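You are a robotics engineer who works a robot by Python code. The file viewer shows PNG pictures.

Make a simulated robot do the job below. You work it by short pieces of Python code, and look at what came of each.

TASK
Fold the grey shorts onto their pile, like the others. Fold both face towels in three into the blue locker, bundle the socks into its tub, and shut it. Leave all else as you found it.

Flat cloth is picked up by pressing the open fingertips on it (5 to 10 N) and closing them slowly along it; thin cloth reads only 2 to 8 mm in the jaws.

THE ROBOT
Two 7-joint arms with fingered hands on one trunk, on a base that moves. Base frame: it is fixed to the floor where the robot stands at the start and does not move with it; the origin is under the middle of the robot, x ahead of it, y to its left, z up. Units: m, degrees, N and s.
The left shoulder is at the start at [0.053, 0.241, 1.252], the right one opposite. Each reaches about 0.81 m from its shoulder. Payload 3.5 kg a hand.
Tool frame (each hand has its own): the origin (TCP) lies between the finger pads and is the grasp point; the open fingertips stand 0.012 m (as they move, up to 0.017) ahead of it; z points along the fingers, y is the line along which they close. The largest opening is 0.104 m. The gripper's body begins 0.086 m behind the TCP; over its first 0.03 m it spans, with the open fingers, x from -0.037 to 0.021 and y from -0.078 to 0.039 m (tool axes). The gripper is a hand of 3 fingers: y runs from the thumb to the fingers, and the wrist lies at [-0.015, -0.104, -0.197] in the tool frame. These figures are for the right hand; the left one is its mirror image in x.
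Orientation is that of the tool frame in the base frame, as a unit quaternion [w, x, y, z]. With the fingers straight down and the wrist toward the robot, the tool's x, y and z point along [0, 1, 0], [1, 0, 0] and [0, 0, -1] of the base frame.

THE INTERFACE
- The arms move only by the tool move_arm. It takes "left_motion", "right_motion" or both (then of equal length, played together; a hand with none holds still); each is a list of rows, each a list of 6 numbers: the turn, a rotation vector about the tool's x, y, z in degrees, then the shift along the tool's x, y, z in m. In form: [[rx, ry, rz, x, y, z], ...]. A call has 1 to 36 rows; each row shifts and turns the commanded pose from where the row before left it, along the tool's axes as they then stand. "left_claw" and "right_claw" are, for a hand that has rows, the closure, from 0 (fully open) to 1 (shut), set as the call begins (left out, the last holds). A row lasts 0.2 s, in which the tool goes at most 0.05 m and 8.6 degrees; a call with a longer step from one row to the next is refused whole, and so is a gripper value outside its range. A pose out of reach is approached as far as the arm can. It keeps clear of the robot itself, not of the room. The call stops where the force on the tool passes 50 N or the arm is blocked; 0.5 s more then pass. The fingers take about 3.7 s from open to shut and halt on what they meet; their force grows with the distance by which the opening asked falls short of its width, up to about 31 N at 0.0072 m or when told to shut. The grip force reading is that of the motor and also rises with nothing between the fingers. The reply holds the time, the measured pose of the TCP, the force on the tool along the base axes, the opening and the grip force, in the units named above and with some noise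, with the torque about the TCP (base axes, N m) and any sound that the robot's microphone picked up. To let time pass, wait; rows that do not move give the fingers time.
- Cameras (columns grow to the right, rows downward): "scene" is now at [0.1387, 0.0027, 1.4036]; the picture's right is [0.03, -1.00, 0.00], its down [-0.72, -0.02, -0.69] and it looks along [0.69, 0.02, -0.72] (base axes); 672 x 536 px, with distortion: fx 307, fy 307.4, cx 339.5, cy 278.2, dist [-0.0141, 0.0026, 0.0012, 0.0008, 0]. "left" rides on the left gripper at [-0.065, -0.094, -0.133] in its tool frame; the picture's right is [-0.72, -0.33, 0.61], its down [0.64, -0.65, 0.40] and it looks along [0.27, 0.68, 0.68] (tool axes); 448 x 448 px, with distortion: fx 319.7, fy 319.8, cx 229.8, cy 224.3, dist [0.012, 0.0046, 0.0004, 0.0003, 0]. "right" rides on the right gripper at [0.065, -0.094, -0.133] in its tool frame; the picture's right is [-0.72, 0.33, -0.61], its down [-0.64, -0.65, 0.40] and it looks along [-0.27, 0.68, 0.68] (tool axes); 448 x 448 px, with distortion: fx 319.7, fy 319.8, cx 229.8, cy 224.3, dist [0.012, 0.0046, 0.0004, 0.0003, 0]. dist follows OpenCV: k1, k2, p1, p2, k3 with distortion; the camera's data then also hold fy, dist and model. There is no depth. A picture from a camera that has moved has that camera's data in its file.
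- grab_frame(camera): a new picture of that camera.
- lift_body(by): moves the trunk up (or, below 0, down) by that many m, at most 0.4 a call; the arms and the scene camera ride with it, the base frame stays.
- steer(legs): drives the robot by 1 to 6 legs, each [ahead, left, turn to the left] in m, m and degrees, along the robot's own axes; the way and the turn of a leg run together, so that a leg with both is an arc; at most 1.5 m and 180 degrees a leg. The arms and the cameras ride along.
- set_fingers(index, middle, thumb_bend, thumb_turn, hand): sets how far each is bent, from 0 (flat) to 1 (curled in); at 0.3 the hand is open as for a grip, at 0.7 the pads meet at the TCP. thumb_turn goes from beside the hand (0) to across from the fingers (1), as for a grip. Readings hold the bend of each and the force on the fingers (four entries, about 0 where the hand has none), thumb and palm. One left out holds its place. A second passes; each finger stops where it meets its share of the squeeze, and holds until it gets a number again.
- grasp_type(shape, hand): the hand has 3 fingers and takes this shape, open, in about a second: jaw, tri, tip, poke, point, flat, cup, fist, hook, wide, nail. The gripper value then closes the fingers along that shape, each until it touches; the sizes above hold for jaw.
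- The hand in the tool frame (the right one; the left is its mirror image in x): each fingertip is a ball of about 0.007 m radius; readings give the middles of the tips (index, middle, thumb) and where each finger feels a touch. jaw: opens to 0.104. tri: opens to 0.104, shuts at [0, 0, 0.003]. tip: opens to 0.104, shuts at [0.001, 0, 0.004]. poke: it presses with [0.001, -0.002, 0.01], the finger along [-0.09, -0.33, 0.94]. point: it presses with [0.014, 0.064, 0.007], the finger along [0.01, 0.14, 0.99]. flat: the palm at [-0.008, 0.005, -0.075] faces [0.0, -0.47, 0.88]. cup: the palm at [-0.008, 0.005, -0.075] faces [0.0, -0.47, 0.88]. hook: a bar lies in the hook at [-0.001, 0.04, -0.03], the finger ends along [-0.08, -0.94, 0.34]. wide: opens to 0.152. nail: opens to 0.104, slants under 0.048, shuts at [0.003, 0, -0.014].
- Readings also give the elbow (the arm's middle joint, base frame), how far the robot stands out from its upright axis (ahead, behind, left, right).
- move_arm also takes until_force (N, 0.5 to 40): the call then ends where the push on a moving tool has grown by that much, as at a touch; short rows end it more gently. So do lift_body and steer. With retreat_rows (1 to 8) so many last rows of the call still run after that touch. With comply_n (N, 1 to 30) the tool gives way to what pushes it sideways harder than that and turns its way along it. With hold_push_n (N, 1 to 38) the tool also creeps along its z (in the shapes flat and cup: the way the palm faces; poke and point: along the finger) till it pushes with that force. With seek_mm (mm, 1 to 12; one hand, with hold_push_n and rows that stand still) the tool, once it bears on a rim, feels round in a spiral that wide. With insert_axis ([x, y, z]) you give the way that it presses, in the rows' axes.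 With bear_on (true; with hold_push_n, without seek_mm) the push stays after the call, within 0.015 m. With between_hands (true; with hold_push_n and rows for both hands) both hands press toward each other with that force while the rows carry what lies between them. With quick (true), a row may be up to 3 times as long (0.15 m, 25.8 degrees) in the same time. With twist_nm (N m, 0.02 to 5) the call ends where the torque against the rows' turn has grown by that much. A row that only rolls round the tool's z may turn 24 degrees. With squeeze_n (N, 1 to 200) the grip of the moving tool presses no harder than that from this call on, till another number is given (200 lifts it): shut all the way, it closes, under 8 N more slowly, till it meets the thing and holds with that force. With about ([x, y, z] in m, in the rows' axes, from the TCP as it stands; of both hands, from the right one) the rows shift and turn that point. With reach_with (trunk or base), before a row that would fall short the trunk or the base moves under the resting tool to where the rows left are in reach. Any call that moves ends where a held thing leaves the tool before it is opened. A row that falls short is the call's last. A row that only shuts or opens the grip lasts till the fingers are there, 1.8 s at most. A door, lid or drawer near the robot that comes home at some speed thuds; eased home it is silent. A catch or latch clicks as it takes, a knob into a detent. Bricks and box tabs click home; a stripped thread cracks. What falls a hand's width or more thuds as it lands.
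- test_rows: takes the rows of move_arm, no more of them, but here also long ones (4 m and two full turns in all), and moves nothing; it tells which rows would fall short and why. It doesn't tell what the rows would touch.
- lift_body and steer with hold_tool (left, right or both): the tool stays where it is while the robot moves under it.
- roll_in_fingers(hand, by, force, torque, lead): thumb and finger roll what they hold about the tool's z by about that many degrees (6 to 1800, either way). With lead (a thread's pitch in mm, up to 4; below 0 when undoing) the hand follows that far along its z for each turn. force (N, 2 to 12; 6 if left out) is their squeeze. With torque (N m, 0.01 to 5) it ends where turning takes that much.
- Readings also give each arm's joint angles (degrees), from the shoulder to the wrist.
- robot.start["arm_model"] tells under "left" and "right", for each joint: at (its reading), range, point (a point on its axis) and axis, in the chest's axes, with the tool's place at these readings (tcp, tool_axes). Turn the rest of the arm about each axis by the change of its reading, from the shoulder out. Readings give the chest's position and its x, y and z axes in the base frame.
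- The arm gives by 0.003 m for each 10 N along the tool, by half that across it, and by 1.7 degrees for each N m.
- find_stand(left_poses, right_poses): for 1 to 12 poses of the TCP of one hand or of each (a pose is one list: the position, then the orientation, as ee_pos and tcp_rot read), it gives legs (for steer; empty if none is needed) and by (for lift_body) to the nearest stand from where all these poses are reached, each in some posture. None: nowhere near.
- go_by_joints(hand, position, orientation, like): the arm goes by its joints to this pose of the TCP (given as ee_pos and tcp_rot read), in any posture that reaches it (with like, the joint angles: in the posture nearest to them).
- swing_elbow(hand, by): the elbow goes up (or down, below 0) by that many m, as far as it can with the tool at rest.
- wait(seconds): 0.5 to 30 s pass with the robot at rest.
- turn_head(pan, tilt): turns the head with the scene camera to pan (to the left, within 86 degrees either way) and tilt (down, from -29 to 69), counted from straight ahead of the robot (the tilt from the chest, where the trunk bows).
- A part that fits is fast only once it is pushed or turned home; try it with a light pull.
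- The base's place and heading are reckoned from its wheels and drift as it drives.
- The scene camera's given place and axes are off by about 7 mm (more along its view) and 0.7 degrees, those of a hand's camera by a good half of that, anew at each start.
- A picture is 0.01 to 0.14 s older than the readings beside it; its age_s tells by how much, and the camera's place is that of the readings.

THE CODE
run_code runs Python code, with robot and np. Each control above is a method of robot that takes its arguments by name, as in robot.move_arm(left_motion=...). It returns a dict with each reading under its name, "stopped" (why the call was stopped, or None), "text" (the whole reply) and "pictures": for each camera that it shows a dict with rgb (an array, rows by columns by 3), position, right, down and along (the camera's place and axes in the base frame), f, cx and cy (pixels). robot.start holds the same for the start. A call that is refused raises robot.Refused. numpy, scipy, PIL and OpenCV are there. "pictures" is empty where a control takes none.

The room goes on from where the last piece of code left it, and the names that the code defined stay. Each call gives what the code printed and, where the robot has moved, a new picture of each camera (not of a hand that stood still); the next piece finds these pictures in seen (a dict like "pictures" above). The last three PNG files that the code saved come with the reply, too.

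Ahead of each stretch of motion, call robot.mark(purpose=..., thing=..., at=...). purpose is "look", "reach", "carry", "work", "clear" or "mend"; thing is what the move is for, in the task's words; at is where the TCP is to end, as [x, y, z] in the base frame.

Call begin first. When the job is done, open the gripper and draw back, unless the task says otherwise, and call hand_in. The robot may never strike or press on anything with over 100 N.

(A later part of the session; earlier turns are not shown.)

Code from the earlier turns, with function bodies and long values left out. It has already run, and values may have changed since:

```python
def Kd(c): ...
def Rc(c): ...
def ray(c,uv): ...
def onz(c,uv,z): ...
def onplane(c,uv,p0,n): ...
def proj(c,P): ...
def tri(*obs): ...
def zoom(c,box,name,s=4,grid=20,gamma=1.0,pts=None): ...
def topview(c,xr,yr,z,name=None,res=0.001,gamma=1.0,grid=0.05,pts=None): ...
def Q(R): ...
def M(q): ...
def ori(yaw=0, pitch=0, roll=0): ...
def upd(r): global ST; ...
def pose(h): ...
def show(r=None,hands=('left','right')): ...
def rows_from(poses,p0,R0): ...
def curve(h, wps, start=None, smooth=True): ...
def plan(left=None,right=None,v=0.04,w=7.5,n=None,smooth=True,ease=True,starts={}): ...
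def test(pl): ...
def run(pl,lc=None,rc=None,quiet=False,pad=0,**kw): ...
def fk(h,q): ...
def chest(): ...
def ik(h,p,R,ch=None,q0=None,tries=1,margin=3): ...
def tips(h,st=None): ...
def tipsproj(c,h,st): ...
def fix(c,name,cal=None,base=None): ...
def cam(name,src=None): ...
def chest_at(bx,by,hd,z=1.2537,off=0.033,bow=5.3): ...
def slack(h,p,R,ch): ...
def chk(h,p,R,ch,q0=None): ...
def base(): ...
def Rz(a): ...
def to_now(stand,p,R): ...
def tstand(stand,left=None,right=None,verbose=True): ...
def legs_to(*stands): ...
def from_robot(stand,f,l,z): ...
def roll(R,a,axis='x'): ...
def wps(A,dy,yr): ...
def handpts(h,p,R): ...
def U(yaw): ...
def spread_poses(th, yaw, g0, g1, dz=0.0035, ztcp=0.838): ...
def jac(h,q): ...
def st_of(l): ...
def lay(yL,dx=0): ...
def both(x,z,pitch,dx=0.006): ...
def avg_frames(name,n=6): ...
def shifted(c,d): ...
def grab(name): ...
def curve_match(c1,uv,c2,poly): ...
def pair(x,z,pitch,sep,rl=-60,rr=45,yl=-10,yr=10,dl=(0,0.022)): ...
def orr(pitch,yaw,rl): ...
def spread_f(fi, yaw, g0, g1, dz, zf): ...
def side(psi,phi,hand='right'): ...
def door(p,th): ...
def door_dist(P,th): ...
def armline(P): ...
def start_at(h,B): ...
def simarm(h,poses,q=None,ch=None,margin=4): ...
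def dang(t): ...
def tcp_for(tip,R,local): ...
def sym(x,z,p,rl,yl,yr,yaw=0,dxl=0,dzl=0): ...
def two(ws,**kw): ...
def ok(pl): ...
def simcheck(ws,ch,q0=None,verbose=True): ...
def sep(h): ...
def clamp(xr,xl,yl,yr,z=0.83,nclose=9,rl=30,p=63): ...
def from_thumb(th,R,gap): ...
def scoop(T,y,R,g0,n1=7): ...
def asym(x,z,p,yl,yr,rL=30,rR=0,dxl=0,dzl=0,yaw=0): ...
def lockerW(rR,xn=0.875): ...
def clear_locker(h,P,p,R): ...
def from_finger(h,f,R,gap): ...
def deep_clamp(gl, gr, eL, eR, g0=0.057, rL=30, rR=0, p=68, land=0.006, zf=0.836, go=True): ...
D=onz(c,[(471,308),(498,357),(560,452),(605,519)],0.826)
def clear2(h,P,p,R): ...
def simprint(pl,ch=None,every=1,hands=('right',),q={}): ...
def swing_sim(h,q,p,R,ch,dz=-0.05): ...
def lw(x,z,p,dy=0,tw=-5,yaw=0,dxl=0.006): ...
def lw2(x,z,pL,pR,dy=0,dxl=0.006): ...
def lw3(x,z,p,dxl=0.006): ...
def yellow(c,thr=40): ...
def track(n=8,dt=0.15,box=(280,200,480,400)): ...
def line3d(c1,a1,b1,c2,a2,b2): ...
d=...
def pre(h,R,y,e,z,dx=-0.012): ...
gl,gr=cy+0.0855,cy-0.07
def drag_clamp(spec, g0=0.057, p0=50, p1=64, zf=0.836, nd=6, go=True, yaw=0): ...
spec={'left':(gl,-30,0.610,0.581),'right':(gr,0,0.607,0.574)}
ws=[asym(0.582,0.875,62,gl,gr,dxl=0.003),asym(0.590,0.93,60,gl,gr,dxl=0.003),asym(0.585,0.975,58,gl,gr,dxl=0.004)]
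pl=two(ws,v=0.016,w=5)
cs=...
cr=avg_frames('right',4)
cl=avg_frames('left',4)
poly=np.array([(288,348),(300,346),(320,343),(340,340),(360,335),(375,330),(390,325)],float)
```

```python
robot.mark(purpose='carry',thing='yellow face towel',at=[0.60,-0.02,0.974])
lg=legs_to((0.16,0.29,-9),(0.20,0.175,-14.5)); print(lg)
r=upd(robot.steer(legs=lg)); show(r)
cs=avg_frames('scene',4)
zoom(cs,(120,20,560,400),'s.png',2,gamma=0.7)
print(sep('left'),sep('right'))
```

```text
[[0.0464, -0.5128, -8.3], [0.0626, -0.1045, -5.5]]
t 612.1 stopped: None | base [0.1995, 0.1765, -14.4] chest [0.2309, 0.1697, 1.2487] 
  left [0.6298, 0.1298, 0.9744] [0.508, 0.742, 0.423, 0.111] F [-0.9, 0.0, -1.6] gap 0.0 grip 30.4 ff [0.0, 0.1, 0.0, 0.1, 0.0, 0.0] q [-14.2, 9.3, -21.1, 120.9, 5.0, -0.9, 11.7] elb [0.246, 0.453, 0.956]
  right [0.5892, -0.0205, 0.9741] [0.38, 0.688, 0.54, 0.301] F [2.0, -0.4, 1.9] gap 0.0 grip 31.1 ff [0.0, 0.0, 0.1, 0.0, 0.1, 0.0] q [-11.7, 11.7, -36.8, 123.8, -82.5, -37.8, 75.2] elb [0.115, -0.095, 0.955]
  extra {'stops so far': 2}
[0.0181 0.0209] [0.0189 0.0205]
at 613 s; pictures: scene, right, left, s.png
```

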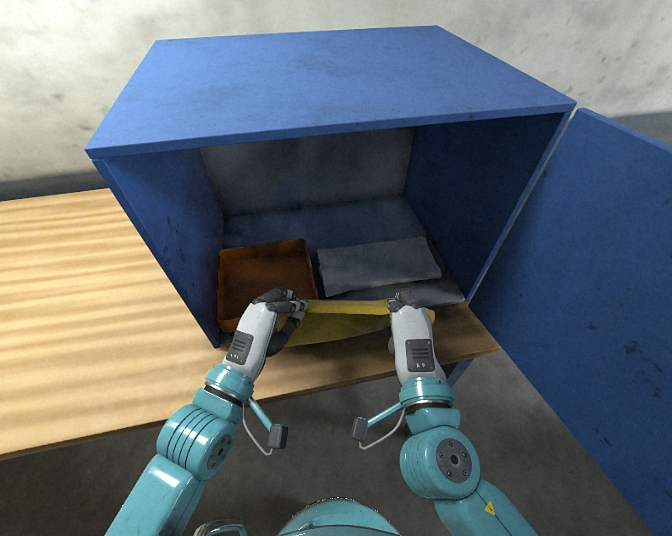

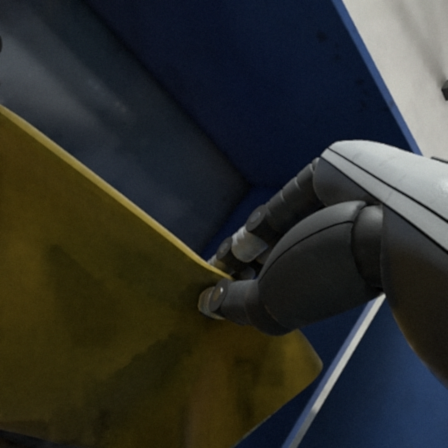

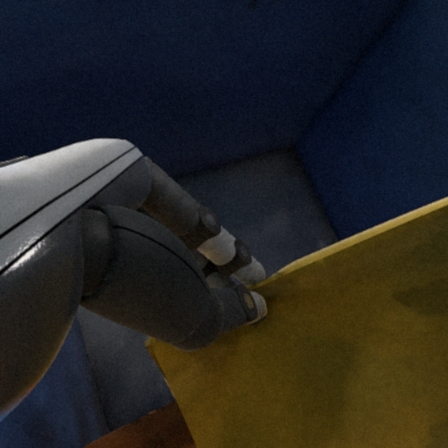

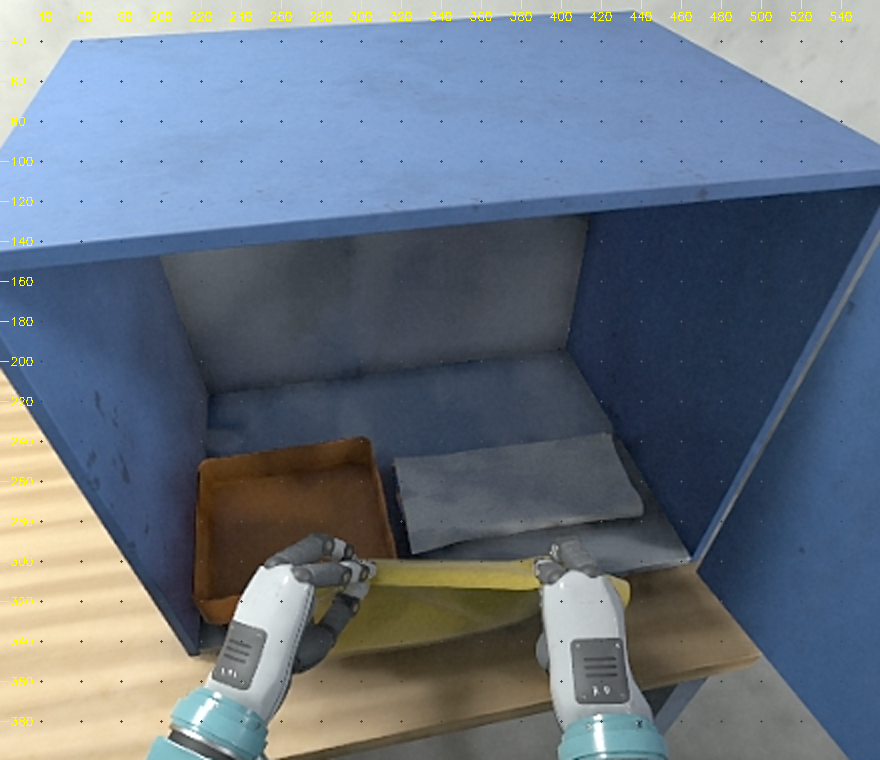

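```python
print('white',[onz(cs,uv,0.846).round(3).tolist() for uv in [(317,249),(425,236),(441,276),(326,295)]])
print('floor',[onz(cs,uv,0.833).round(3).tolist() for uv in [(223,217),(403,194),(465,301),(219,342)]])
print('tub',[onz(cs,uv,0.873).round(3).tolist() for uv in [(219,251),(303,238),(317,298),(217,320)]])
print('top',[onz(cs,uv,1.238).round(3).tolist() for uv in [(85,149),(577,100),(437,25),(156,40)]])
print('door top',[onz(cs,uv,1.238).round(3).tolist() for uv in [(578,109),(584,107),(671,153)]],'bottom',[onz(cs,uv,0.826).round(3).tolist() for uv in [(470,308),(540,397),(650,528)]])
topview(cs,(0.6,1.12),(-0.3,0.35),0.846,'t.png',gamma=0.6)
print(D,d)
```

```text
white [[0.879, 0.052, 0.846], [0.854, -0.23, 0.846], [0.719, -0.207, 0.846], [0.734, 0.063, 0.846]]
floor [[1.086, 0.28, 0.833], [1.058, -0.255, 0.833], [0.649, -0.233, 0.833], [0.684, 0.296, 0.833]]
tub [[0.905, 0.282, 0.873], [0.898, 0.081, 0.873], [0.711, 0.087, 0.873], [0.709, 0.288, 0.873]]
top [[0.683, 0.308, 1.238], [0.663, -0.258, 1.238], [1.078, -0.271, 1.238], [1.105, 0.29, 1.238]]
door top [[0.639, -0.238, 1.238], [0.643, -0.25, 1.238], [0.529, -0.25, 1.238]] bottom [[0.633, -0.239, 0.826], [0.426, -0.261, 0.826], [0.227, -0.293, 0.826]]
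[[ 0.6556 -0.237   0.826 ]
 [ 0.5463 -0.2423  0.826 ]
 [ 0.3817 -0.2657  0.826 ]
 [ 0.2929 -0.2801  0.826 ]] [ 0.     -0.2158 -0.023 ]
at 613 s; pictures: t.png
```

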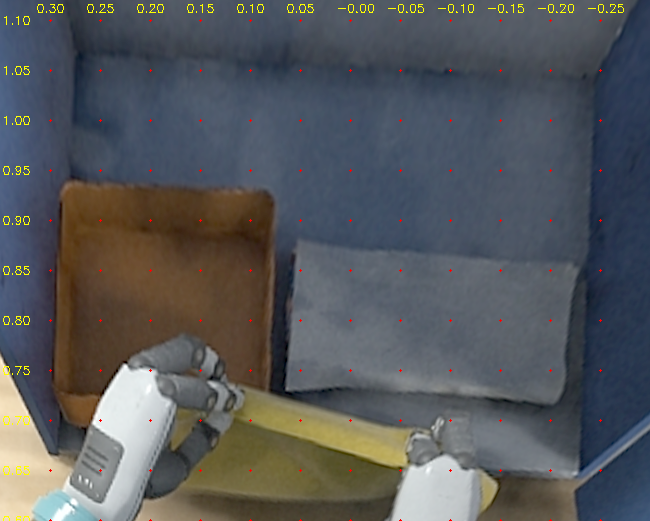

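```python
d=D[-1]-D[0]
def lw4(xr,yr_,z,p,yaw,tw,span=0.1555,yawL=None):
    pr=np.array([xr,yr_,z]); plf=pr+Rz(yaw)@[0,span,0]
    return (plf,Rz(yaw if yawL is None else yawL)@orr(p,0,-30)),(pr,Rz(tw)@orr(p,0,0))
W1=lw4(0.665,-0.048,1.008,58,-12,-13); W2=lw4(0.78,-0.105,1.008,58,-7,-10); W3=lw4(0.842,-0.148,0.992,58,-4,-8)
W4=lw4(0.840,-0.149,0.962,56,-4,-8); W5=lw4(0.806,-0.148,0.915,48,-4,-8); W6=lw4(0.748,-0.146,0.874,41,-4,-8)
pl=two([W1,W2,W3,W4,W5,W6],v=0.022,w=5)
ok(pl); _=simprint(pl,every=2,hands=('right','left'))
```

```text
22 rows: every row is in reach
right 0 [ 0.598 -0.023  0.98 ] elb [ 0.124 -0.095  0.953] wr [0.378 0.014 0.996] clr [0.204 9.    9.   ] [-10.  11. -36. 124. -79. -37.  72.]
right 2 [ 0.634 -0.036  1.001] elb [ 0.163 -0.101  0.947] wr [0.414 0.001 1.017] clr [0.193 0.2   0.338] [ -3.  10. -34. 123. -67. -38.  63.]
right 4 [ 0.674 -0.052  1.008] elb [ 0.202 -0.113  0.948] wr [ 0.453 -0.017  1.024] clr [0.176 0.184 0.354] [  5.  11. -32. 118. -59. -38.  60.]
right 6 [ 0.713 -0.07   1.008] elb [ 0.236 -0.127  0.953] wr [ 0.492 -0.039  1.024] clr [0.155 0.166 0.362] [ 12.  11. -30. 111. -54. -35.  61.]
right 8 [ 0.752 -0.089  1.008] elb [ 0.268 -0.139  0.963] wr [ 0.53  -0.062  1.024] clr [0.129 0.134 0.383] [ 19.  12. -29. 103. -51. -31.  62.]
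right 10 [ 0.79  -0.111  1.008] elb [ 0.298 -0.148  0.975] wr [ 0.568 -0.088  1.024] clr [0.131 0.111 0.319] [ 25.  12. -28.  94. -49. -26.  64.]
right 12 [ 0.825 -0.135  1.002] elb [ 0.327 -0.149  0.988] wr [ 0.603 -0.116  1.018] clr [0.107 0.086 0.346] [ 31.  11. -25.  83. -51. -19.  68.]
right 14 [ 0.841 -0.149  0.973] elb [ 0.339 -0.131  0.99 ] wr [ 0.619 -0.133  0.994] clr [0.108 0.071 0.362] [ 32.   6. -18.  73. -59.  -9.  72.]
right 16 [ 0.825 -0.149  0.934] elb [ 0.326 -0.148  0.988] wr [ 0.605 -0.133  0.975] clr [0.091 0.07  0.362] [ 31.  10. -24.  73. -52. -14.  71.]
right 18 [ 0.793 -0.148  0.903] elb [ 0.302 -0.172  0.985] wr [ 0.579 -0.133  0.964] clr [0.094 0.07  0.361] [ 28.  17. -31.  79. -42. -20.  68.]
right 20 [ 0.758 -0.146  0.879] elb [ 0.275 -0.189  0.982] wr [ 0.548 -0.132  0.956] clr [0.092 0.07  0.445] [ 24.  22. -34.  85. -36. -25.  66.]
right 21 [ 0.748 -0.146  0.874] elb [ 0.268 -0.194  0.982] wr [ 0.54  -0.132  0.954] clr [0.089 0.07  0.445] [ 23.  23. -34.  87. -35. -26.  66.]
left 0 [0.638 0.127 0.98 ] elb [0.253 0.449 0.954] wr [0.475 0.281 0.978] clr [0.355 0.357 0.181] [-13.   9. -21. 121.   5.  -3.  12.]
left 2 [0.67  0.116 1.001] elb [0.282 0.428 0.947] wr [0.505 0.267 0.999] clr [0.34  0.346 0.102] [ -6.   6. -20. 120.   5.  -8.  12.]
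left 4 [0.705 0.101 1.008] elb [0.313 0.404 0.944] wr [0.538 0.249 1.006] clr [0.394 0.331 0.117] [  1.   3. -20. 114.   5. -10.  12.]
left 6 [0.74  0.084 1.008] elb [0.339 0.376 0.946] wr [0.568 0.227 1.006] clr [0.368 0.314 0.135] [  7.  -1. -19. 107.   4. -10.  11.]
left 8 [0.774 0.065 1.008] elb [0.365 0.347 0.953] wr [0.599 0.203 1.006] clr [0.341 0.295 0.135] [ 13.  -5. -17.  98.   2.  -9.  11.]
left 10 [0.807 0.044 1.008] elb [0.389 0.317 0.966] wr [0.628 0.177 1.006] clr [0.311 0.275 0.159] [ 19. -10. -15.  88.   0.  -6.   9.]
left 12 [0.838 0.02  1.002] elb [0.413 0.288 0.984] wr [0.656 0.149 1.   ] clr [0.28  0.251 0.151] [ 26. -14. -12.  76.  -2.  -1.   8.]
left 14 [0.852 0.006 0.973] elb [0.425 0.271 0.997] wr [0.666 0.131 0.975] clr [0.261 0.238 0.169] [ 30. -18.  -8.  65.  -3.   6.   6.]
left 16 [0.835 0.007 0.934] elb [0.411 0.27  0.991] wr [0.651 0.131 0.954] clr [0.263 0.238 0.169] [ 27. -18.  -7.  64.  -3.   4.   6.]
left 18 [0.804 0.008 0.903] elb [0.385 0.273 0.981] wr [0.623 0.133 0.939] clr [0.267 0.239 0.201] [ 21. -19.  -8.  68.  49.   1. -44.]
left 20 [0.769 0.009 0.879] elb [0.37  0.303 0.965] wr [0.59  0.133 0.93 ] clr [0.272 0.24  0.2  ] [ 16. -13. -20.  74. 111.  10. -96.]
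left 21 [0.759 0.009 0.874] elb [0.366 0.309 0.963] wr [0.581 0.134 0.929] clr [0.274 0.241 0.2  ] [ 15. -12. -22.  75. 114.  12. -98.]
at 613 s; pictures: scene
```

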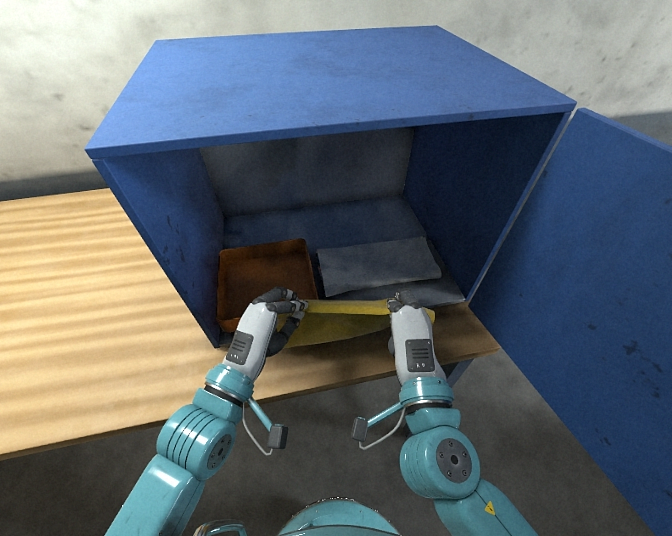

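```python
pl=two([W1,W2,W3],v=0.022,w=5)
robot.mark(purpose='carry',thing='yellow face towel',at=W6[1][0].tolist())
run(pl,pad=1)
cs=avg_frames('scene',3)
zoom(cs,(240,140,500,340),'s.png',4,gamma=0.6)
print(sep('left'),sep('right'))
```

```text
t 619.3 stopped: None | base [0.1996, 0.1761, -14.5] chest [0.2312, 0.1689, 1.249] 
  left [0.8526, 0.0063, 0.9925] [0.497, 0.704, 0.484, 0.153] F [-0.4, -0.8, -1.1] gap 0.0 grip 31.3 ff [0.0, 0.0, 0.0, 0.1, 0.0, 0.0] q [41.3, 4.8, -48.2, 67.7, -77.9, -28.5, 120.2] elb [0.497, 0.353, 1.013]
  right [0.842, -0.149, 0.992] [0.366, 0.661, 0.574, 0.317] F [1.5, 0.3, 1.7] gap 0.0 grip 31.2 ff [0.0, 0.0, 0.0, 0.0, 0.1, 0.1] q [33.5, 9.4, -22.5, 75.2, -57.6, -13.2, 74.5] elb [0.34, -0.147, 0.995]
  extra {"left joints allow a turn about the tool's z of": [130.0, -50.0], "right joints allow a turn about the tool's z of": [40.0, -310.0], 'stops so far': 2}
[0.0181 0.0209] [0.0189 0.0205]
at 620 s; pictures: scene, right, left, s.png
```

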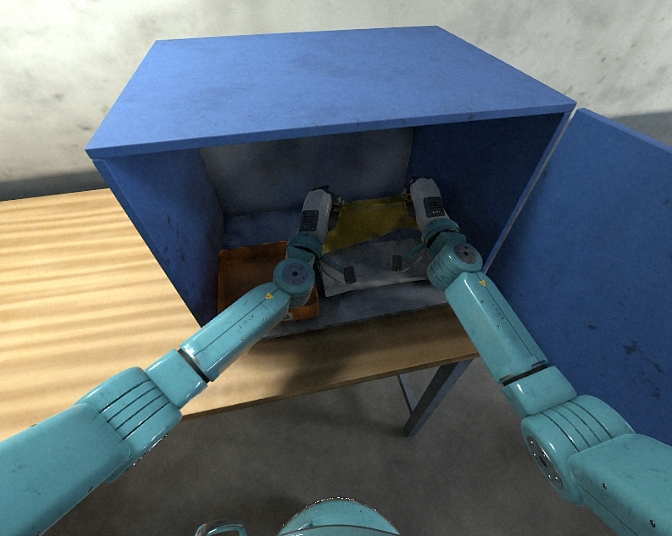

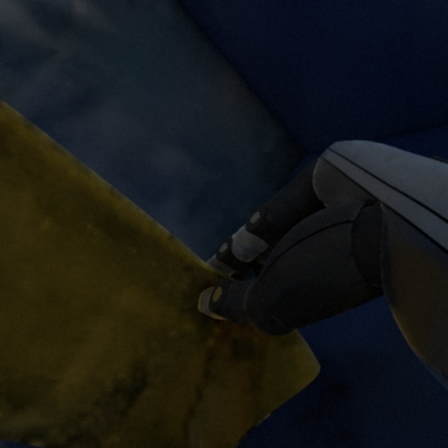

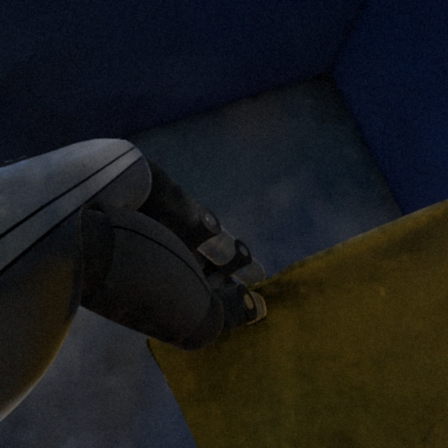

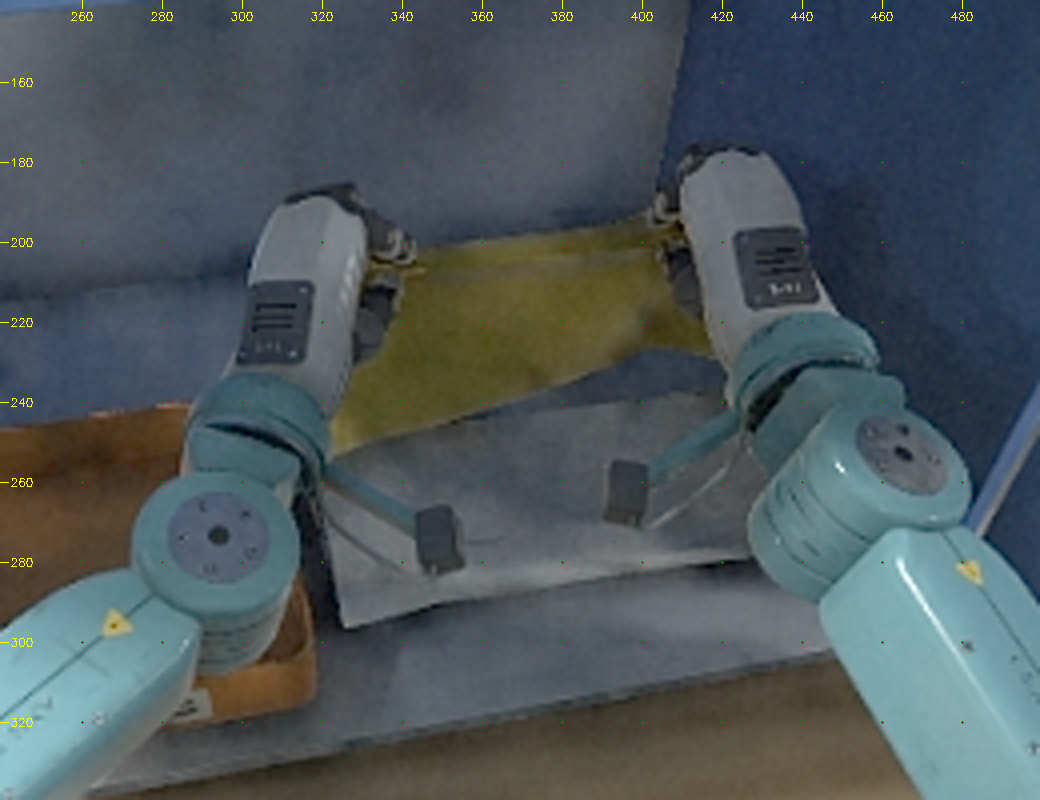

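```python
W4=lw4(0.825,-0.147,0.964,56,-10,-8,yawL=-5); W5=lw4(0.797,-0.147,0.915,48,-7,-8,yawL=-4); W6=lw4(0.749,-0.146,0.874,41,-4,-8)
pl=two([W4,W5,W6],v=0.016,w=4)
if ok(pl):
    run(pl,pad=2)
    cs=avg_frames('scene',3)
    zoom(cs,(240,160,500,360),'s.png',4,gamma=0.6)
    topview(cs,(0.6,1.0),(-0.3,0.2),0.858,'t.png',gamma=0.6)
    print(sep('left'),sep('right'),tips('left').round(3),tips('right').round(3))
```

```text
12 rows: every row is in reach
t 622.9 stopped: None | base [0.1996, 0.1761, -14.5] chest [0.231, 0.169, 1.2491] 
  left [0.7599, 0.0089, 0.8741] [0.414, 0.723, 0.55, 0.056] F [0.5, -0.4, -0.4] gap 0.0 grip 31.2 ff [0.0, 0.1, 0.0, 0.0, 0.1, 0.0] q [26.8, 4.3, -49.0, 74.9, -63.7, -31.9, 107.6] elb [0.434, 0.366, 0.972]
  right [0.7489, -0.1456, 0.874] [0.268, 0.705, 0.615, 0.23] F [1.2, 0.0, 1.9] gap 0.0 grip 30.7 ff [0.1, 0.0, 0.1, 0.0, 0.0, 0.0] q [23.1, 23.3, -35.5, 86.9, -36.5, -26.3, 67.9] elb [0.27, -0.197, 0.984]
  extra {'left_mean force': [0.29, -0.48, -0.25], 'right_mean force': [1.29, 0.17, 1.99], "left joints allow a turn about the tool's z of": [130.0, -30.0], "right joints allow a turn about the tool's z of": [60.0, -310.0], 'stops so far': 2}
[0.0173 0.0197] [0.0181 0.0216] [[0.761 0.001 0.876]
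 [0.771 0.015 0.869]
 [0.753 0.01  0.863]] [[ 0.755 -0.14   0.872]
 [ 0.755 -0.155  0.875]
 [ 0.741 -0.145  0.862]]
at 623 s; pictures: scene, right, left, s.png, t.png
```

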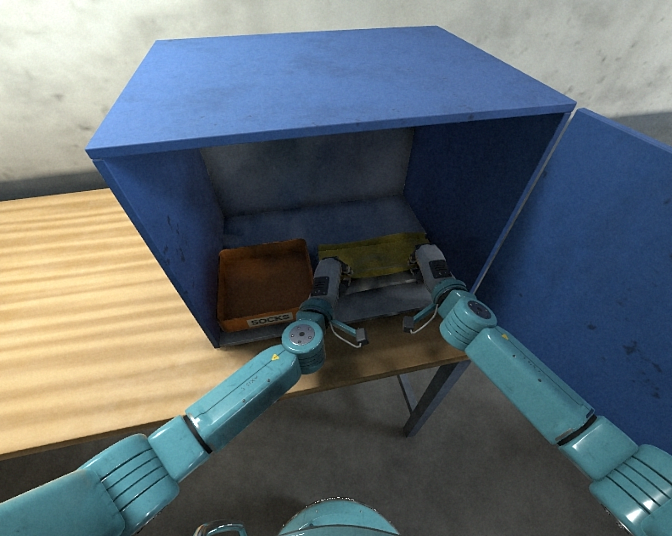

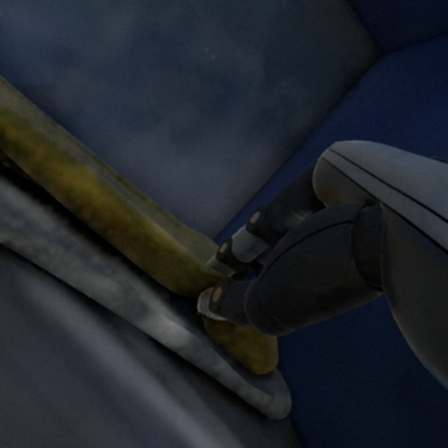

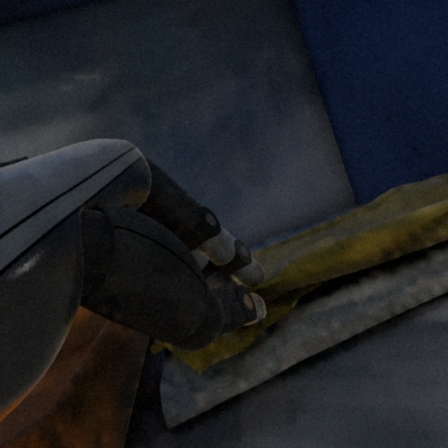

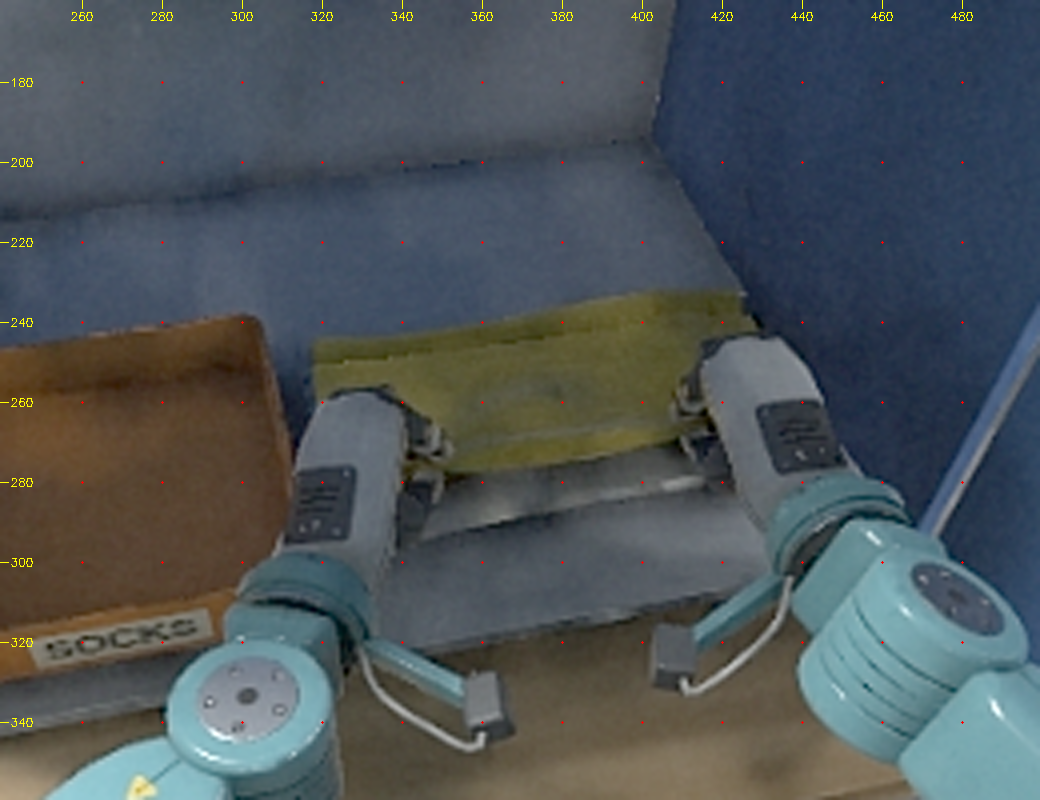

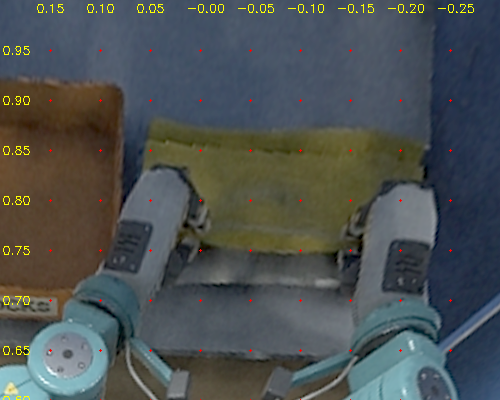

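```python
robot.mark(purpose='clear',thing='yellow face towel',at=[0.66,-0.12,0.90])
pl=two([lw4(0.745,-0.146,0.884,41,-4,-8)],n=6,ease=False)
run(pl,lc=0.5,rc=0.5,quiet=True)
V1=lw4(0.70,-0.142,0.890,40,-4,-8); V2=lw4(0.645,-0.118,0.915,36,-5,-10,span=0.18); V3=lw4(0.575,-0.07,0.96,28,-9,-12,span=0.26)
pl=two([V1,V2,V3],v=0.022,w=5)
ok(pl); _=simprint(pl,every=2,hands=('right','left'))
```

```text
14 rows: every row is in reach
right 0 [ 0.736 -0.146  0.885] elb [ 0.259 -0.21   0.988] wr [ 0.528 -0.133  0.966] clr [0.074 0.069 0.446] [ 22.  26. -36.  92. -32. -30.  66.]
right 2 [ 0.696 -0.141  0.891] elb [ 0.227 -0.223  0.989] wr [ 0.489 -0.127  0.976] clr [0.065 0.075 0.44 ] [ 16.  31. -36. 103. -31. -35.  65.]
right 4 [ 0.665 -0.129  0.904] elb [ 0.209 -0.231  0.992] wr [ 0.462 -0.111  0.997] clr [0.059 0.108 0.428] [ 13.  34. -37. 112. -28. -43.  63.]
right 6 [ 0.639 -0.115  0.918] elb [ 0.198 -0.233  0.993] wr [ 0.44  -0.094  1.019] clr [0.058 0.122 0.415] [ 11.  35. -38. 120. -26. -51.  60.]
right 8 [ 0.615 -0.1    0.932] elb [ 0.192 -0.234  0.993] wr [ 0.42  -0.079  1.041] clr [0.058 9.    9.   ] [ 10.  35. -39. 127. -24. -59.  57.]
right 10 [ 0.594 -0.087  0.945] elb [ 0.19 -0.23  0.99] wr [ 0.404 -0.064  1.061] clr [0.062 9.    9.   ] [  9.  35. -40. 133. -23. -66.  54.]
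right 12 [ 0.578 -0.073  0.957] elb [ 0.194 -0.222  0.986] wr [ 0.393 -0.05   1.081] clr [0.069 9.    9.   ] [ 10.  33. -41. 138. -22. -73.  52.]
right 13 [ 0.575 -0.07   0.96 ] elb [ 0.196 -0.22   0.984] wr [ 0.391 -0.046  1.085] clr [0.072 9.    9.   ] [ 10.  32. -41. 139. -22. -75.  51.]
left 0 [0.746 0.01  0.884] elb [0.428 0.374 0.969] wr [0.569 0.134 0.941] clr [0.276 0.242 0.214] [ 25.   5. -50.  81. -58. -35. 101.]
left 2 [0.707 0.014 0.891] elb [0.406 0.389 0.96 ] wr [0.531 0.138 0.95 ] clr [0.285 0.245 0.21 ] [ 20.   7. -51.  90. -56. -39.  97.]
left 4 [0.677 0.037 0.904] elb [0.394 0.42  0.957] wr [0.504 0.163 0.97 ] clr [0.312 0.269 0.187] [ 17.  13. -52. 102. -49. -44.  90.]
left 6 [0.656 0.069 0.918] elb [0.387 0.456 0.96 ] wr [0.487 0.197 0.991] clr [0.297 0.301 0.155] [ 14.  19. -52. 113. -42. -48.  86.]
left 8 [0.638 0.103 0.932] elb [0.384 0.495 0.97 ] wr [0.476 0.234 1.012] clr [0.333 0.334 0.161] [ 12.  26. -51. 122. -35. -51.  83.]
left 10 [0.625 0.139 0.945] elb [0.383 0.536 0.988] wr [0.468 0.273 1.032] clr [0.37  0.412 0.126] [  9.  34. -49. 131. -29. -52.  83.]
left 12 [0.617 0.177 0.957] elb [0.384 0.579 1.016] wr [0.466 0.313 1.051] clr [0.409 9.    9.   ] [  7.  44. -46. 138. -23. -52.  84.]
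left 13 [0.616 0.187 0.96 ] elb [0.384 0.589 1.025] wr [0.466 0.323 1.055] clr [0.418 9.    9.   ] [  7.  47. -45. 139. -22. -51.  85.]
at 624 s; pictures: scene, right, left
```

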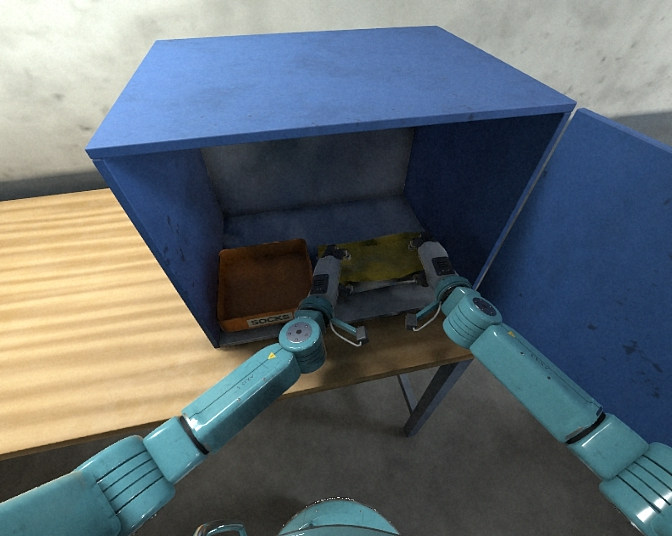

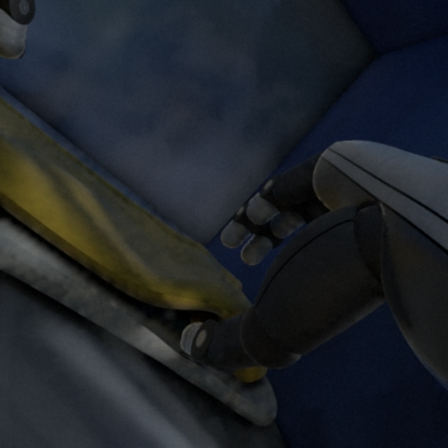

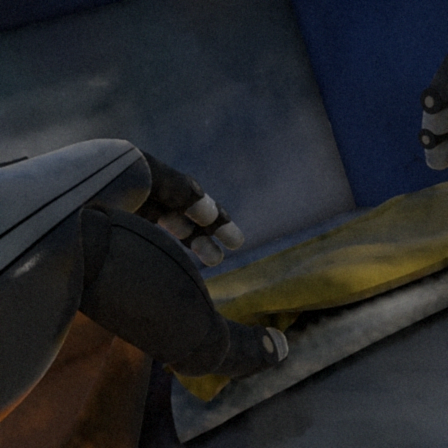

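```python
robot.mark(purpose='clear',thing='yellow face towel',at=[0.59,-0.11,0.884])
lg=legs_to((0.045,0.21,-14.5)); print(lg)
r=upd(robot.steer(legs=lg)); show(r)
cs=avg_frames('scene',6)
zoom(cs,(240,130,460,300),'s.png',4,gamma=0.6)
topview(cs,(0.6,1.0),(-0.3,0.32),0.862,'t.png',gamma=0.6)
```

```text
[[-0.1582, -0.0059, 0.0]]
t 626.1 stopped: None | base [0.0449, 0.2104, -14.2] chest [0.0794, 0.2023, 1.2491] 
  left [0.6051, 0.0441, 0.8843] [0.411, 0.723, 0.552, 0.054] F [0.0, 0.4, -1.5] gap 0.0526 grip 0.1 ff [0.0, 0.0, 0.1, 0.0, 0.1, 0.1] q [26.5, 5.1, -49.1, 78.4, -58.8, -33.3, 102.6] elb [0.282, 0.404, 0.972]
  right [0.5941, -0.1123, 0.8845] [0.262, 0.706, 0.616, 0.232] F [1.0, -1.3, 1.2] gap 0.0524 grip 0.1 ff [0.0, 0.1, 0.1, 0.0, 0.0, 0.0] q [23.4, 25.3, -36.5, 89.9, -32.7, -28.5, 66.4] elb [0.117, -0.1729, 0.988]
  extra {'stops so far': 2}
at 626 s; pictures: scene, right, left, s.png, t.png
```

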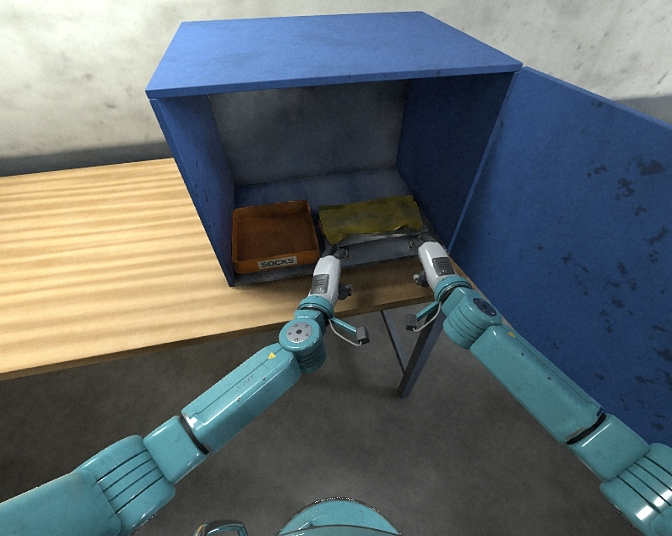

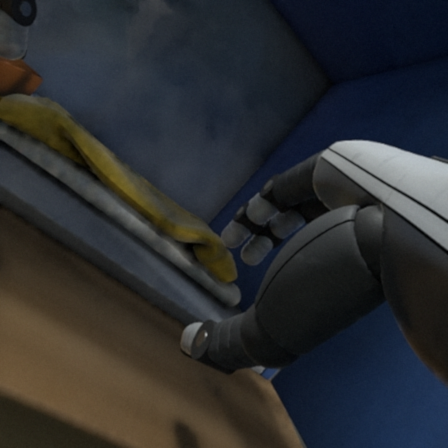

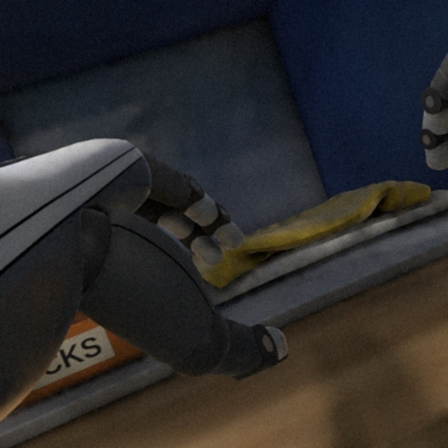

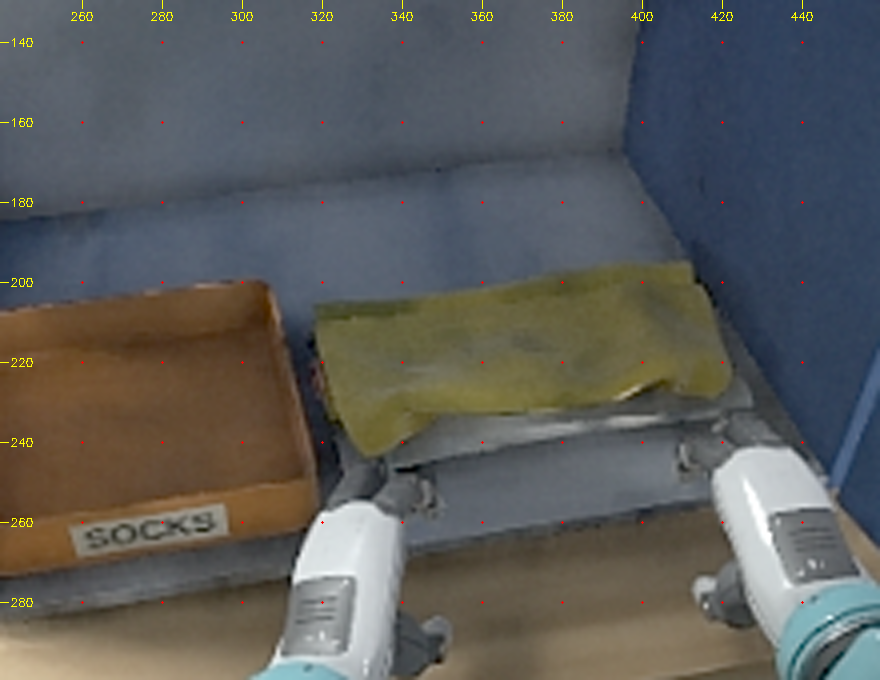

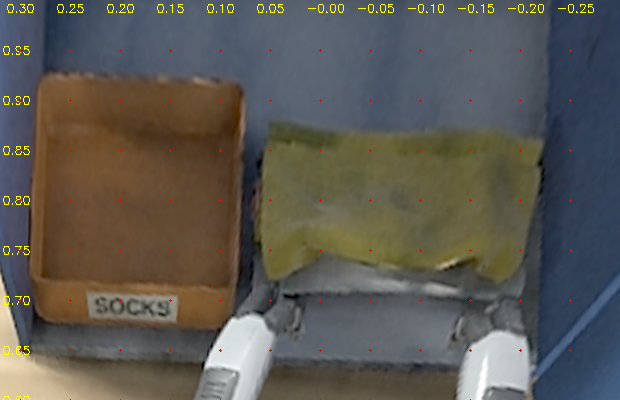

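```python
cr=avg_frames('right',10);cl=avg_frames('left',10)
zoom(cr,(0,70,270,330),'r.png',4,gamma=0.5)
zoom(cl,(180,150,448,320),'l.png',4,gamma=0.5)
```

```text
at 626 s; pictures: r.png, l.png
```

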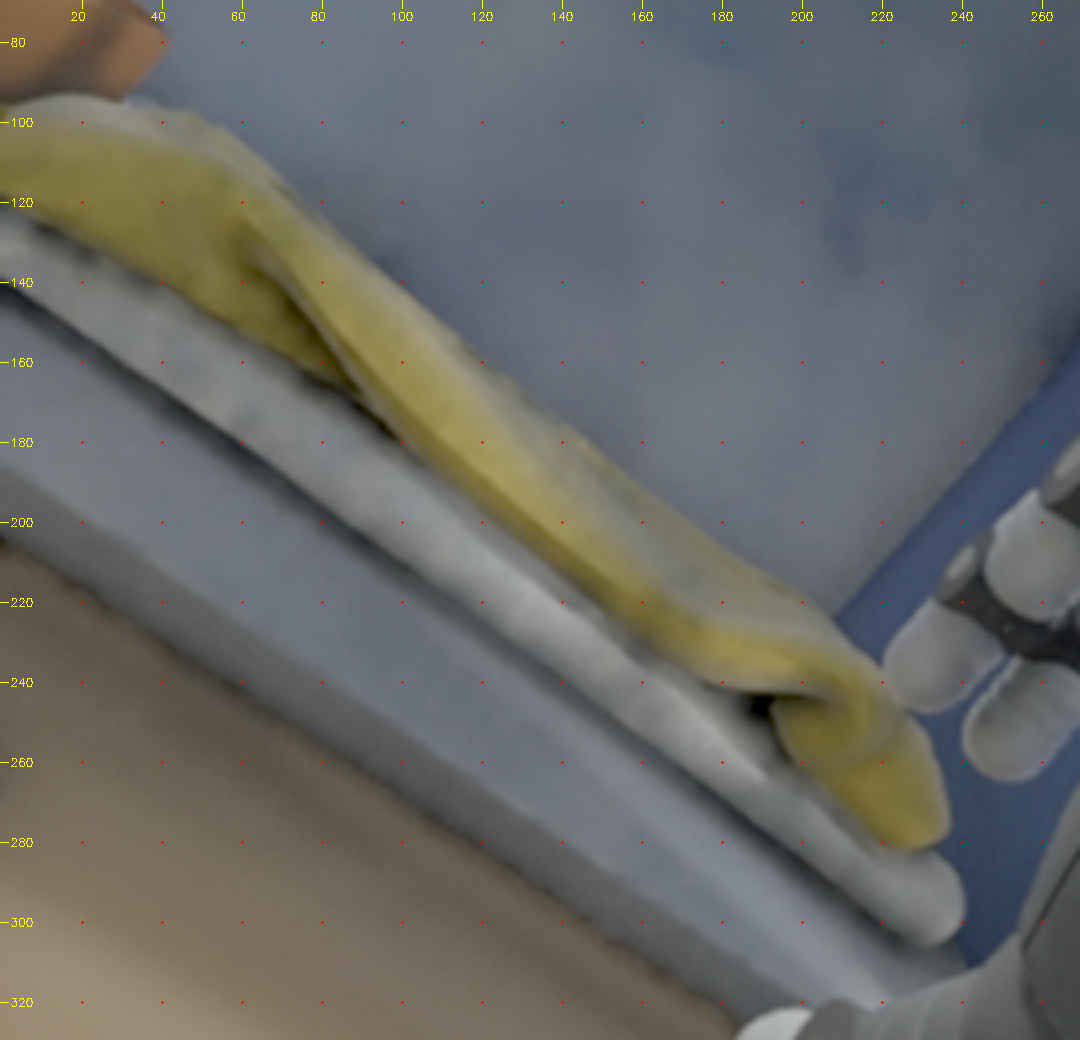

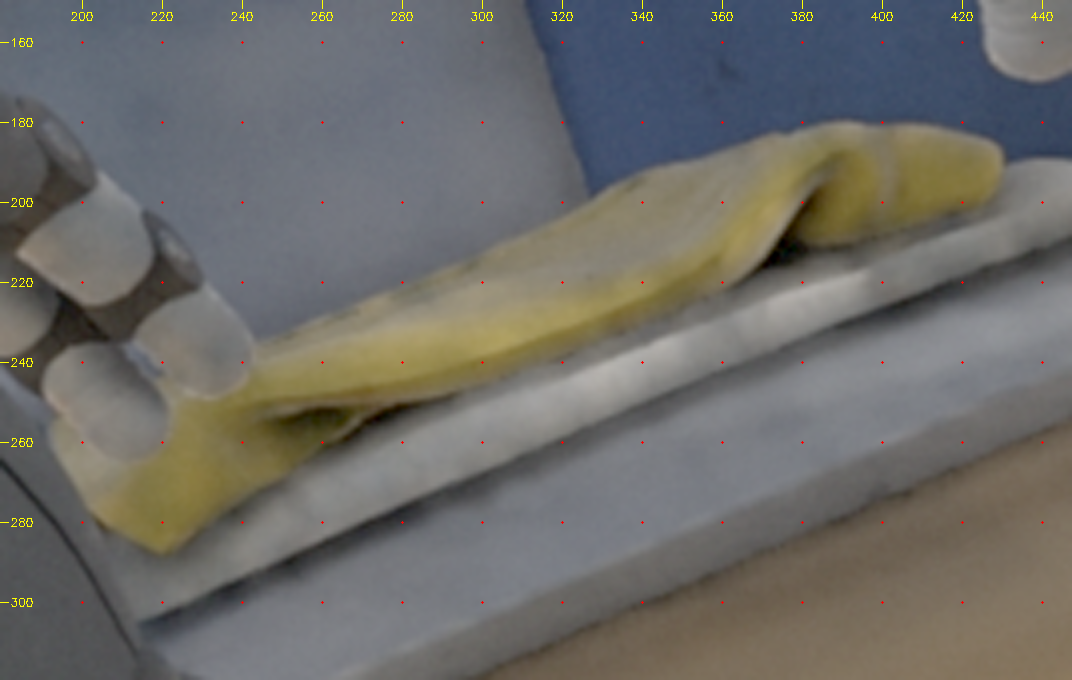

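```python
B=base(); print(B)
def rel(B,f,l,z,R): return (from_robot(B,f,l,z),Rz(B[2])@R)
TL=rel(B,0.46,0.30,1.0,orr(20,0,0)); TR=rel(B,0.47,-0.14,1.0,orr(20,12,0))
mL=(np.array([0.585,0.13,0.93]),Rz(-8)@orr(33,0,-20)); mR=(np.array([0.55,-0.09,0.925]),Rz(-8)@orr(33,0,0))
pl=plan(left=[mL,TL],right=[mR,TR],v=0.035,w=6)
print(TL[0],TR[0]); ok(pl); _=simprint(pl,every=2,hands=('right','left'))
```

```text
[  0.0449   0.2104 -14.2   ]
[0.5644 0.3884 1.    ] [ 0.4662 -0.0406  1.    ]
12 rows: every row is in reach
right 0 [ 0.586 -0.108  0.892] elb [ 0.114 -0.182  0.992] wr [ 0.38  -0.096  0.977] clr [0.119 9.    9.   ] [ 24.  27. -38.  94. -29. -32.  64.]
right 2 [ 0.556 -0.093  0.919] elb [ 0.109 -0.206  1.006] wr [ 0.359 -0.081  1.024] clr [0.095 9.    9.   ] [ 25.  33. -42. 107. -16. -46.  58.]
right 4 [ 0.531 -0.079  0.943] elb [ 0.108 -0.219  1.016] wr [ 0.341 -0.069  1.06 ] clr [0.083 9.    9.   ] [ 27.  36. -43. 116.  -9. -56.  54.]
right 6 [ 0.507 -0.066  0.964] elb [ 0.112 -0.227  1.023] wr [ 0.324 -0.058  1.092] clr [0.075 9.    9.   ] [ 28.  37. -44. 124.  -4. -65.  50.]
right 8 [ 0.487 -0.054  0.982] elb [ 0.12  -0.23   1.029] wr [ 0.312 -0.048  1.121] clr [0.071 9.    9.   ] [ 31.  38. -44. 129.   1. -74.  48.]
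right 10 [ 0.47  -0.043  0.997] elb [ 0.132 -0.229  1.033] wr [ 0.303 -0.039  1.146] clr [0.07 9.   9.  ] [ 33.  37. -44. 134.   6. -82.  45.]
right 11 [ 0.466 -0.041  1.   ] elb [ 0.135 -0.228  1.034] wr [ 0.302 -0.037  1.152] clr [0.07 9.   9.  ] [ 34.  36. -44. 134.   7. -84.  45.]
left 0 [0.601 0.058 0.893] elb [0.283 0.421 0.971] wr [0.424 0.179 0.955] clr [0.292 9.    9.   ] [ 26.   8. -50.  84. -51. -36.  95.]
left 2 [0.587 0.116 0.924] elb [0.296 0.477 0.982] wr [0.413 0.225 1.012] clr [0.352 9.    9.   ] [ 27.  19. -51. 104. -29. -50.  78.]
left 4 [0.579 0.178 0.948] elb [0.304 0.53  1.001] wr [0.409 0.276 1.054] clr [0.416 9.    9.   ] [ 27.  30. -49. 117. -17. -60.  71.]
left 6 [0.572 0.241 0.969] elb [0.306 0.582 1.031] wr [0.405 0.327 1.09 ] clr [0.481 9.    9.   ] [ 27.  41. -45. 127.  -6. -66.  67.]
left 8 [0.567 0.306 0.986] elb [0.301 0.634 1.075] wr [0.404 0.379 1.121] clr [0.547 9.    9.   ] [ 26.  54. -40. 134.   5. -67.  66.]
left 10 [0.565 0.372 0.998] elb [0.284 0.682 1.136] wr [0.406 0.431 1.145] clr [0.605 9.    9.   ] [ 23.  69. -35. 137.  15. -63.  66.]
left 11 [0.564 0.388 1.   ] elb [0.279 0.692 1.154] wr [0.408 0.444 1.15 ] clr [0.619 9.    9.   ] [ 22.  73. -33. 137.  17. -61.  67.]
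at 626 s; pictures: scene
```

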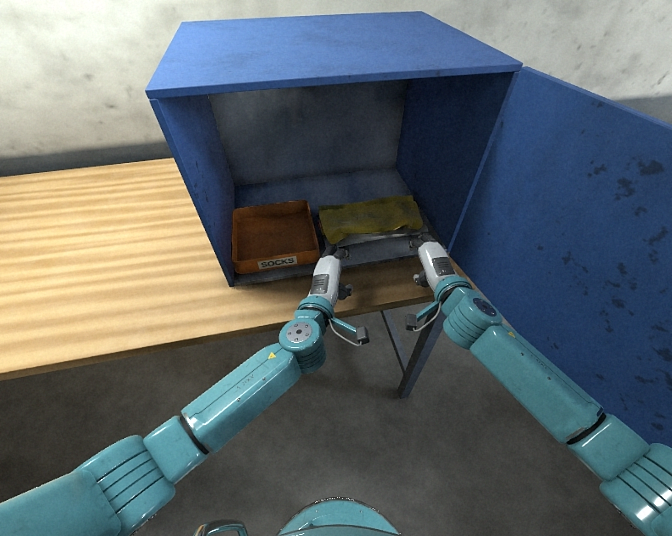

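```python
TL=rel(B,0.48,0.27,1.0,orr(25,0,0)); TR=rel(B,0.53,-0.07,0.985,orr(38,12,0))
mL=(np.array([0.585,0.13,0.93]),Rz(-8)@orr(35,0,-20)); mR=(np.array([0.565,-0.075,0.925]),Rz(-7)@orr(40,0,0))
pl=plan(left=[mL,TL],right=[mR,TR],v=0.035,w=6)
print(TL[0],TR[0]); g=ok(pl); res=simprint(pl,every=2,hands=('right',))
if g and min(clear2('right',P,p,R)[0] for (qq,P),(p,R) in zip(res,pl['right'][1]))>0.1:
    robot.mark(purpose='reach',thing='socks',at=[0.93,1.1,0.98])
    run(pl,lc=0.9,rc=0.9)
    lg=legs_to((0.06,0.60,-9),(0.345,1.04,0)); print(lg)
    r=upd(robot.steer(legs=lg)); show(r)
    cs=avg_frames('scene',6)
    topview(cs,(0.55,1.4),(0.55,1.6),0.824,'t.png')
```

```text
[0.5765 0.3544 1.    ] [0.5415 0.0125 0.985 ]
11 rows: every row is in reach
right 0 [ 0.588 -0.106  0.892] elb [ 0.113 -0.176  0.989] wr [ 0.38  -0.094  0.973] clr [0.121 9.    9.   ] [ 23.  26. -37.  93. -31. -31.  65.]
right 2 [ 0.568 -0.081  0.919] elb [ 0.105 -0.184  0.992] wr [ 0.361 -0.07   1.003] clr [0.117 9.    9.   ] [ 22.  28. -40. 103. -27. -40.  61.]
right 4 [ 0.557 -0.055  0.941] elb [ 0.11  -0.182  0.992] wr [ 0.351 -0.045  1.028] clr [0.119 9.    9.   ] [ 23.  28. -42. 110. -25. -47.  57.]
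right 6 [ 0.548 -0.03   0.961] elb [ 0.12  -0.175  0.991] wr [ 0.344 -0.019  1.05 ] clr [0.124 9.    9.   ] [ 25.  26. -45. 114. -24. -55.  52.]
right 8 [ 0.543 -0.006  0.976] elb [ 0.132 -0.163  0.989] wr [0.34  0.007 1.069] clr [0.135 9.    9.   ] [ 27.  23. -47. 117. -24. -61.  48.]
right 10 [0.542 0.013 0.985] elb [ 0.144 -0.152  0.988] wr [0.339 0.026 1.08 ] clr [0.145 9.    9.   ] [ 28.  21. -49. 118. -24. -65.  46.]
t 628.9 stopped: None | base [0.0455, 0.2078, -14.3] chest [0.0793, 0.2022, 1.2495] 
  left [0.5763, 0.3538, 1.0002] [0.172, 0.771, 0.599, 0.132] F [-0.1, 0.0, -0.4] gap 0.0087 grip 0.1 ff [0.0, 0.1, 0.0, 0.0, 0.0, 0.0] q [24.0, 63.0, -36.2, 135.2, 7.5, -64.6, 65.2] elb [0.29, 0.666, 1.111]
  right [0.5412, 0.0125, 0.9848] [0.276, 0.681, 0.655, 0.174] F [1.1, -1.3, 1.0] gap 0.009 grip 0.0 ff [0.0, 0.1, 0.0, 0.0, 0.0, 0.0] q [28.0, 20.7, -48.8, 117.9, -23.9, -64.5, 45.5] elb [0.142, -0.151, 0.987]
  extra {"left joints allow a turn about the tool's z of": [270.0, -90.0], "right joints allow a turn about the tool's z of": [50.0, -300.0], 'stops so far': 2}
[[-0.065, 0.3872, 5.3], [0.2499, 0.4615, 9.0]]
t 634.1 stopped: None | base [0.3316, 1.0233, -0.2] chest [0.3628, 1.0214, 1.2495] 
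  left [0.8085, 1.2897, 1.0002] [0.153, 0.692, 0.689, 0.153] F [-0.3, 0.3, -1.0] gap 0.0087 grip 0.1 ff [0.0, 0.1, 0.1, 0.0, 0.1, 0.0] q [24.1, 62.9, -36.3, 135.1, 7.5, -64.7, 65.1] elb [0.455, 1.523, 1.111]
  right [0.8574, 0.9498, 0.985] [0.252, 0.596, 0.734, 0.206] F [1.1, -0.7, 1.1] gap 0.009 grip 0.1 ff [0.0, 0.1, 0.0, 0.1, 0.0, 0.1] q [28.0, 20.7, -48.8, 117.8, -23.9, -64.4, 45.5] elb [0.511, 0.694, 0.987]
  extra {'stops so far': 2}
at 634 s; pictures: scene, right, left, t.png
```

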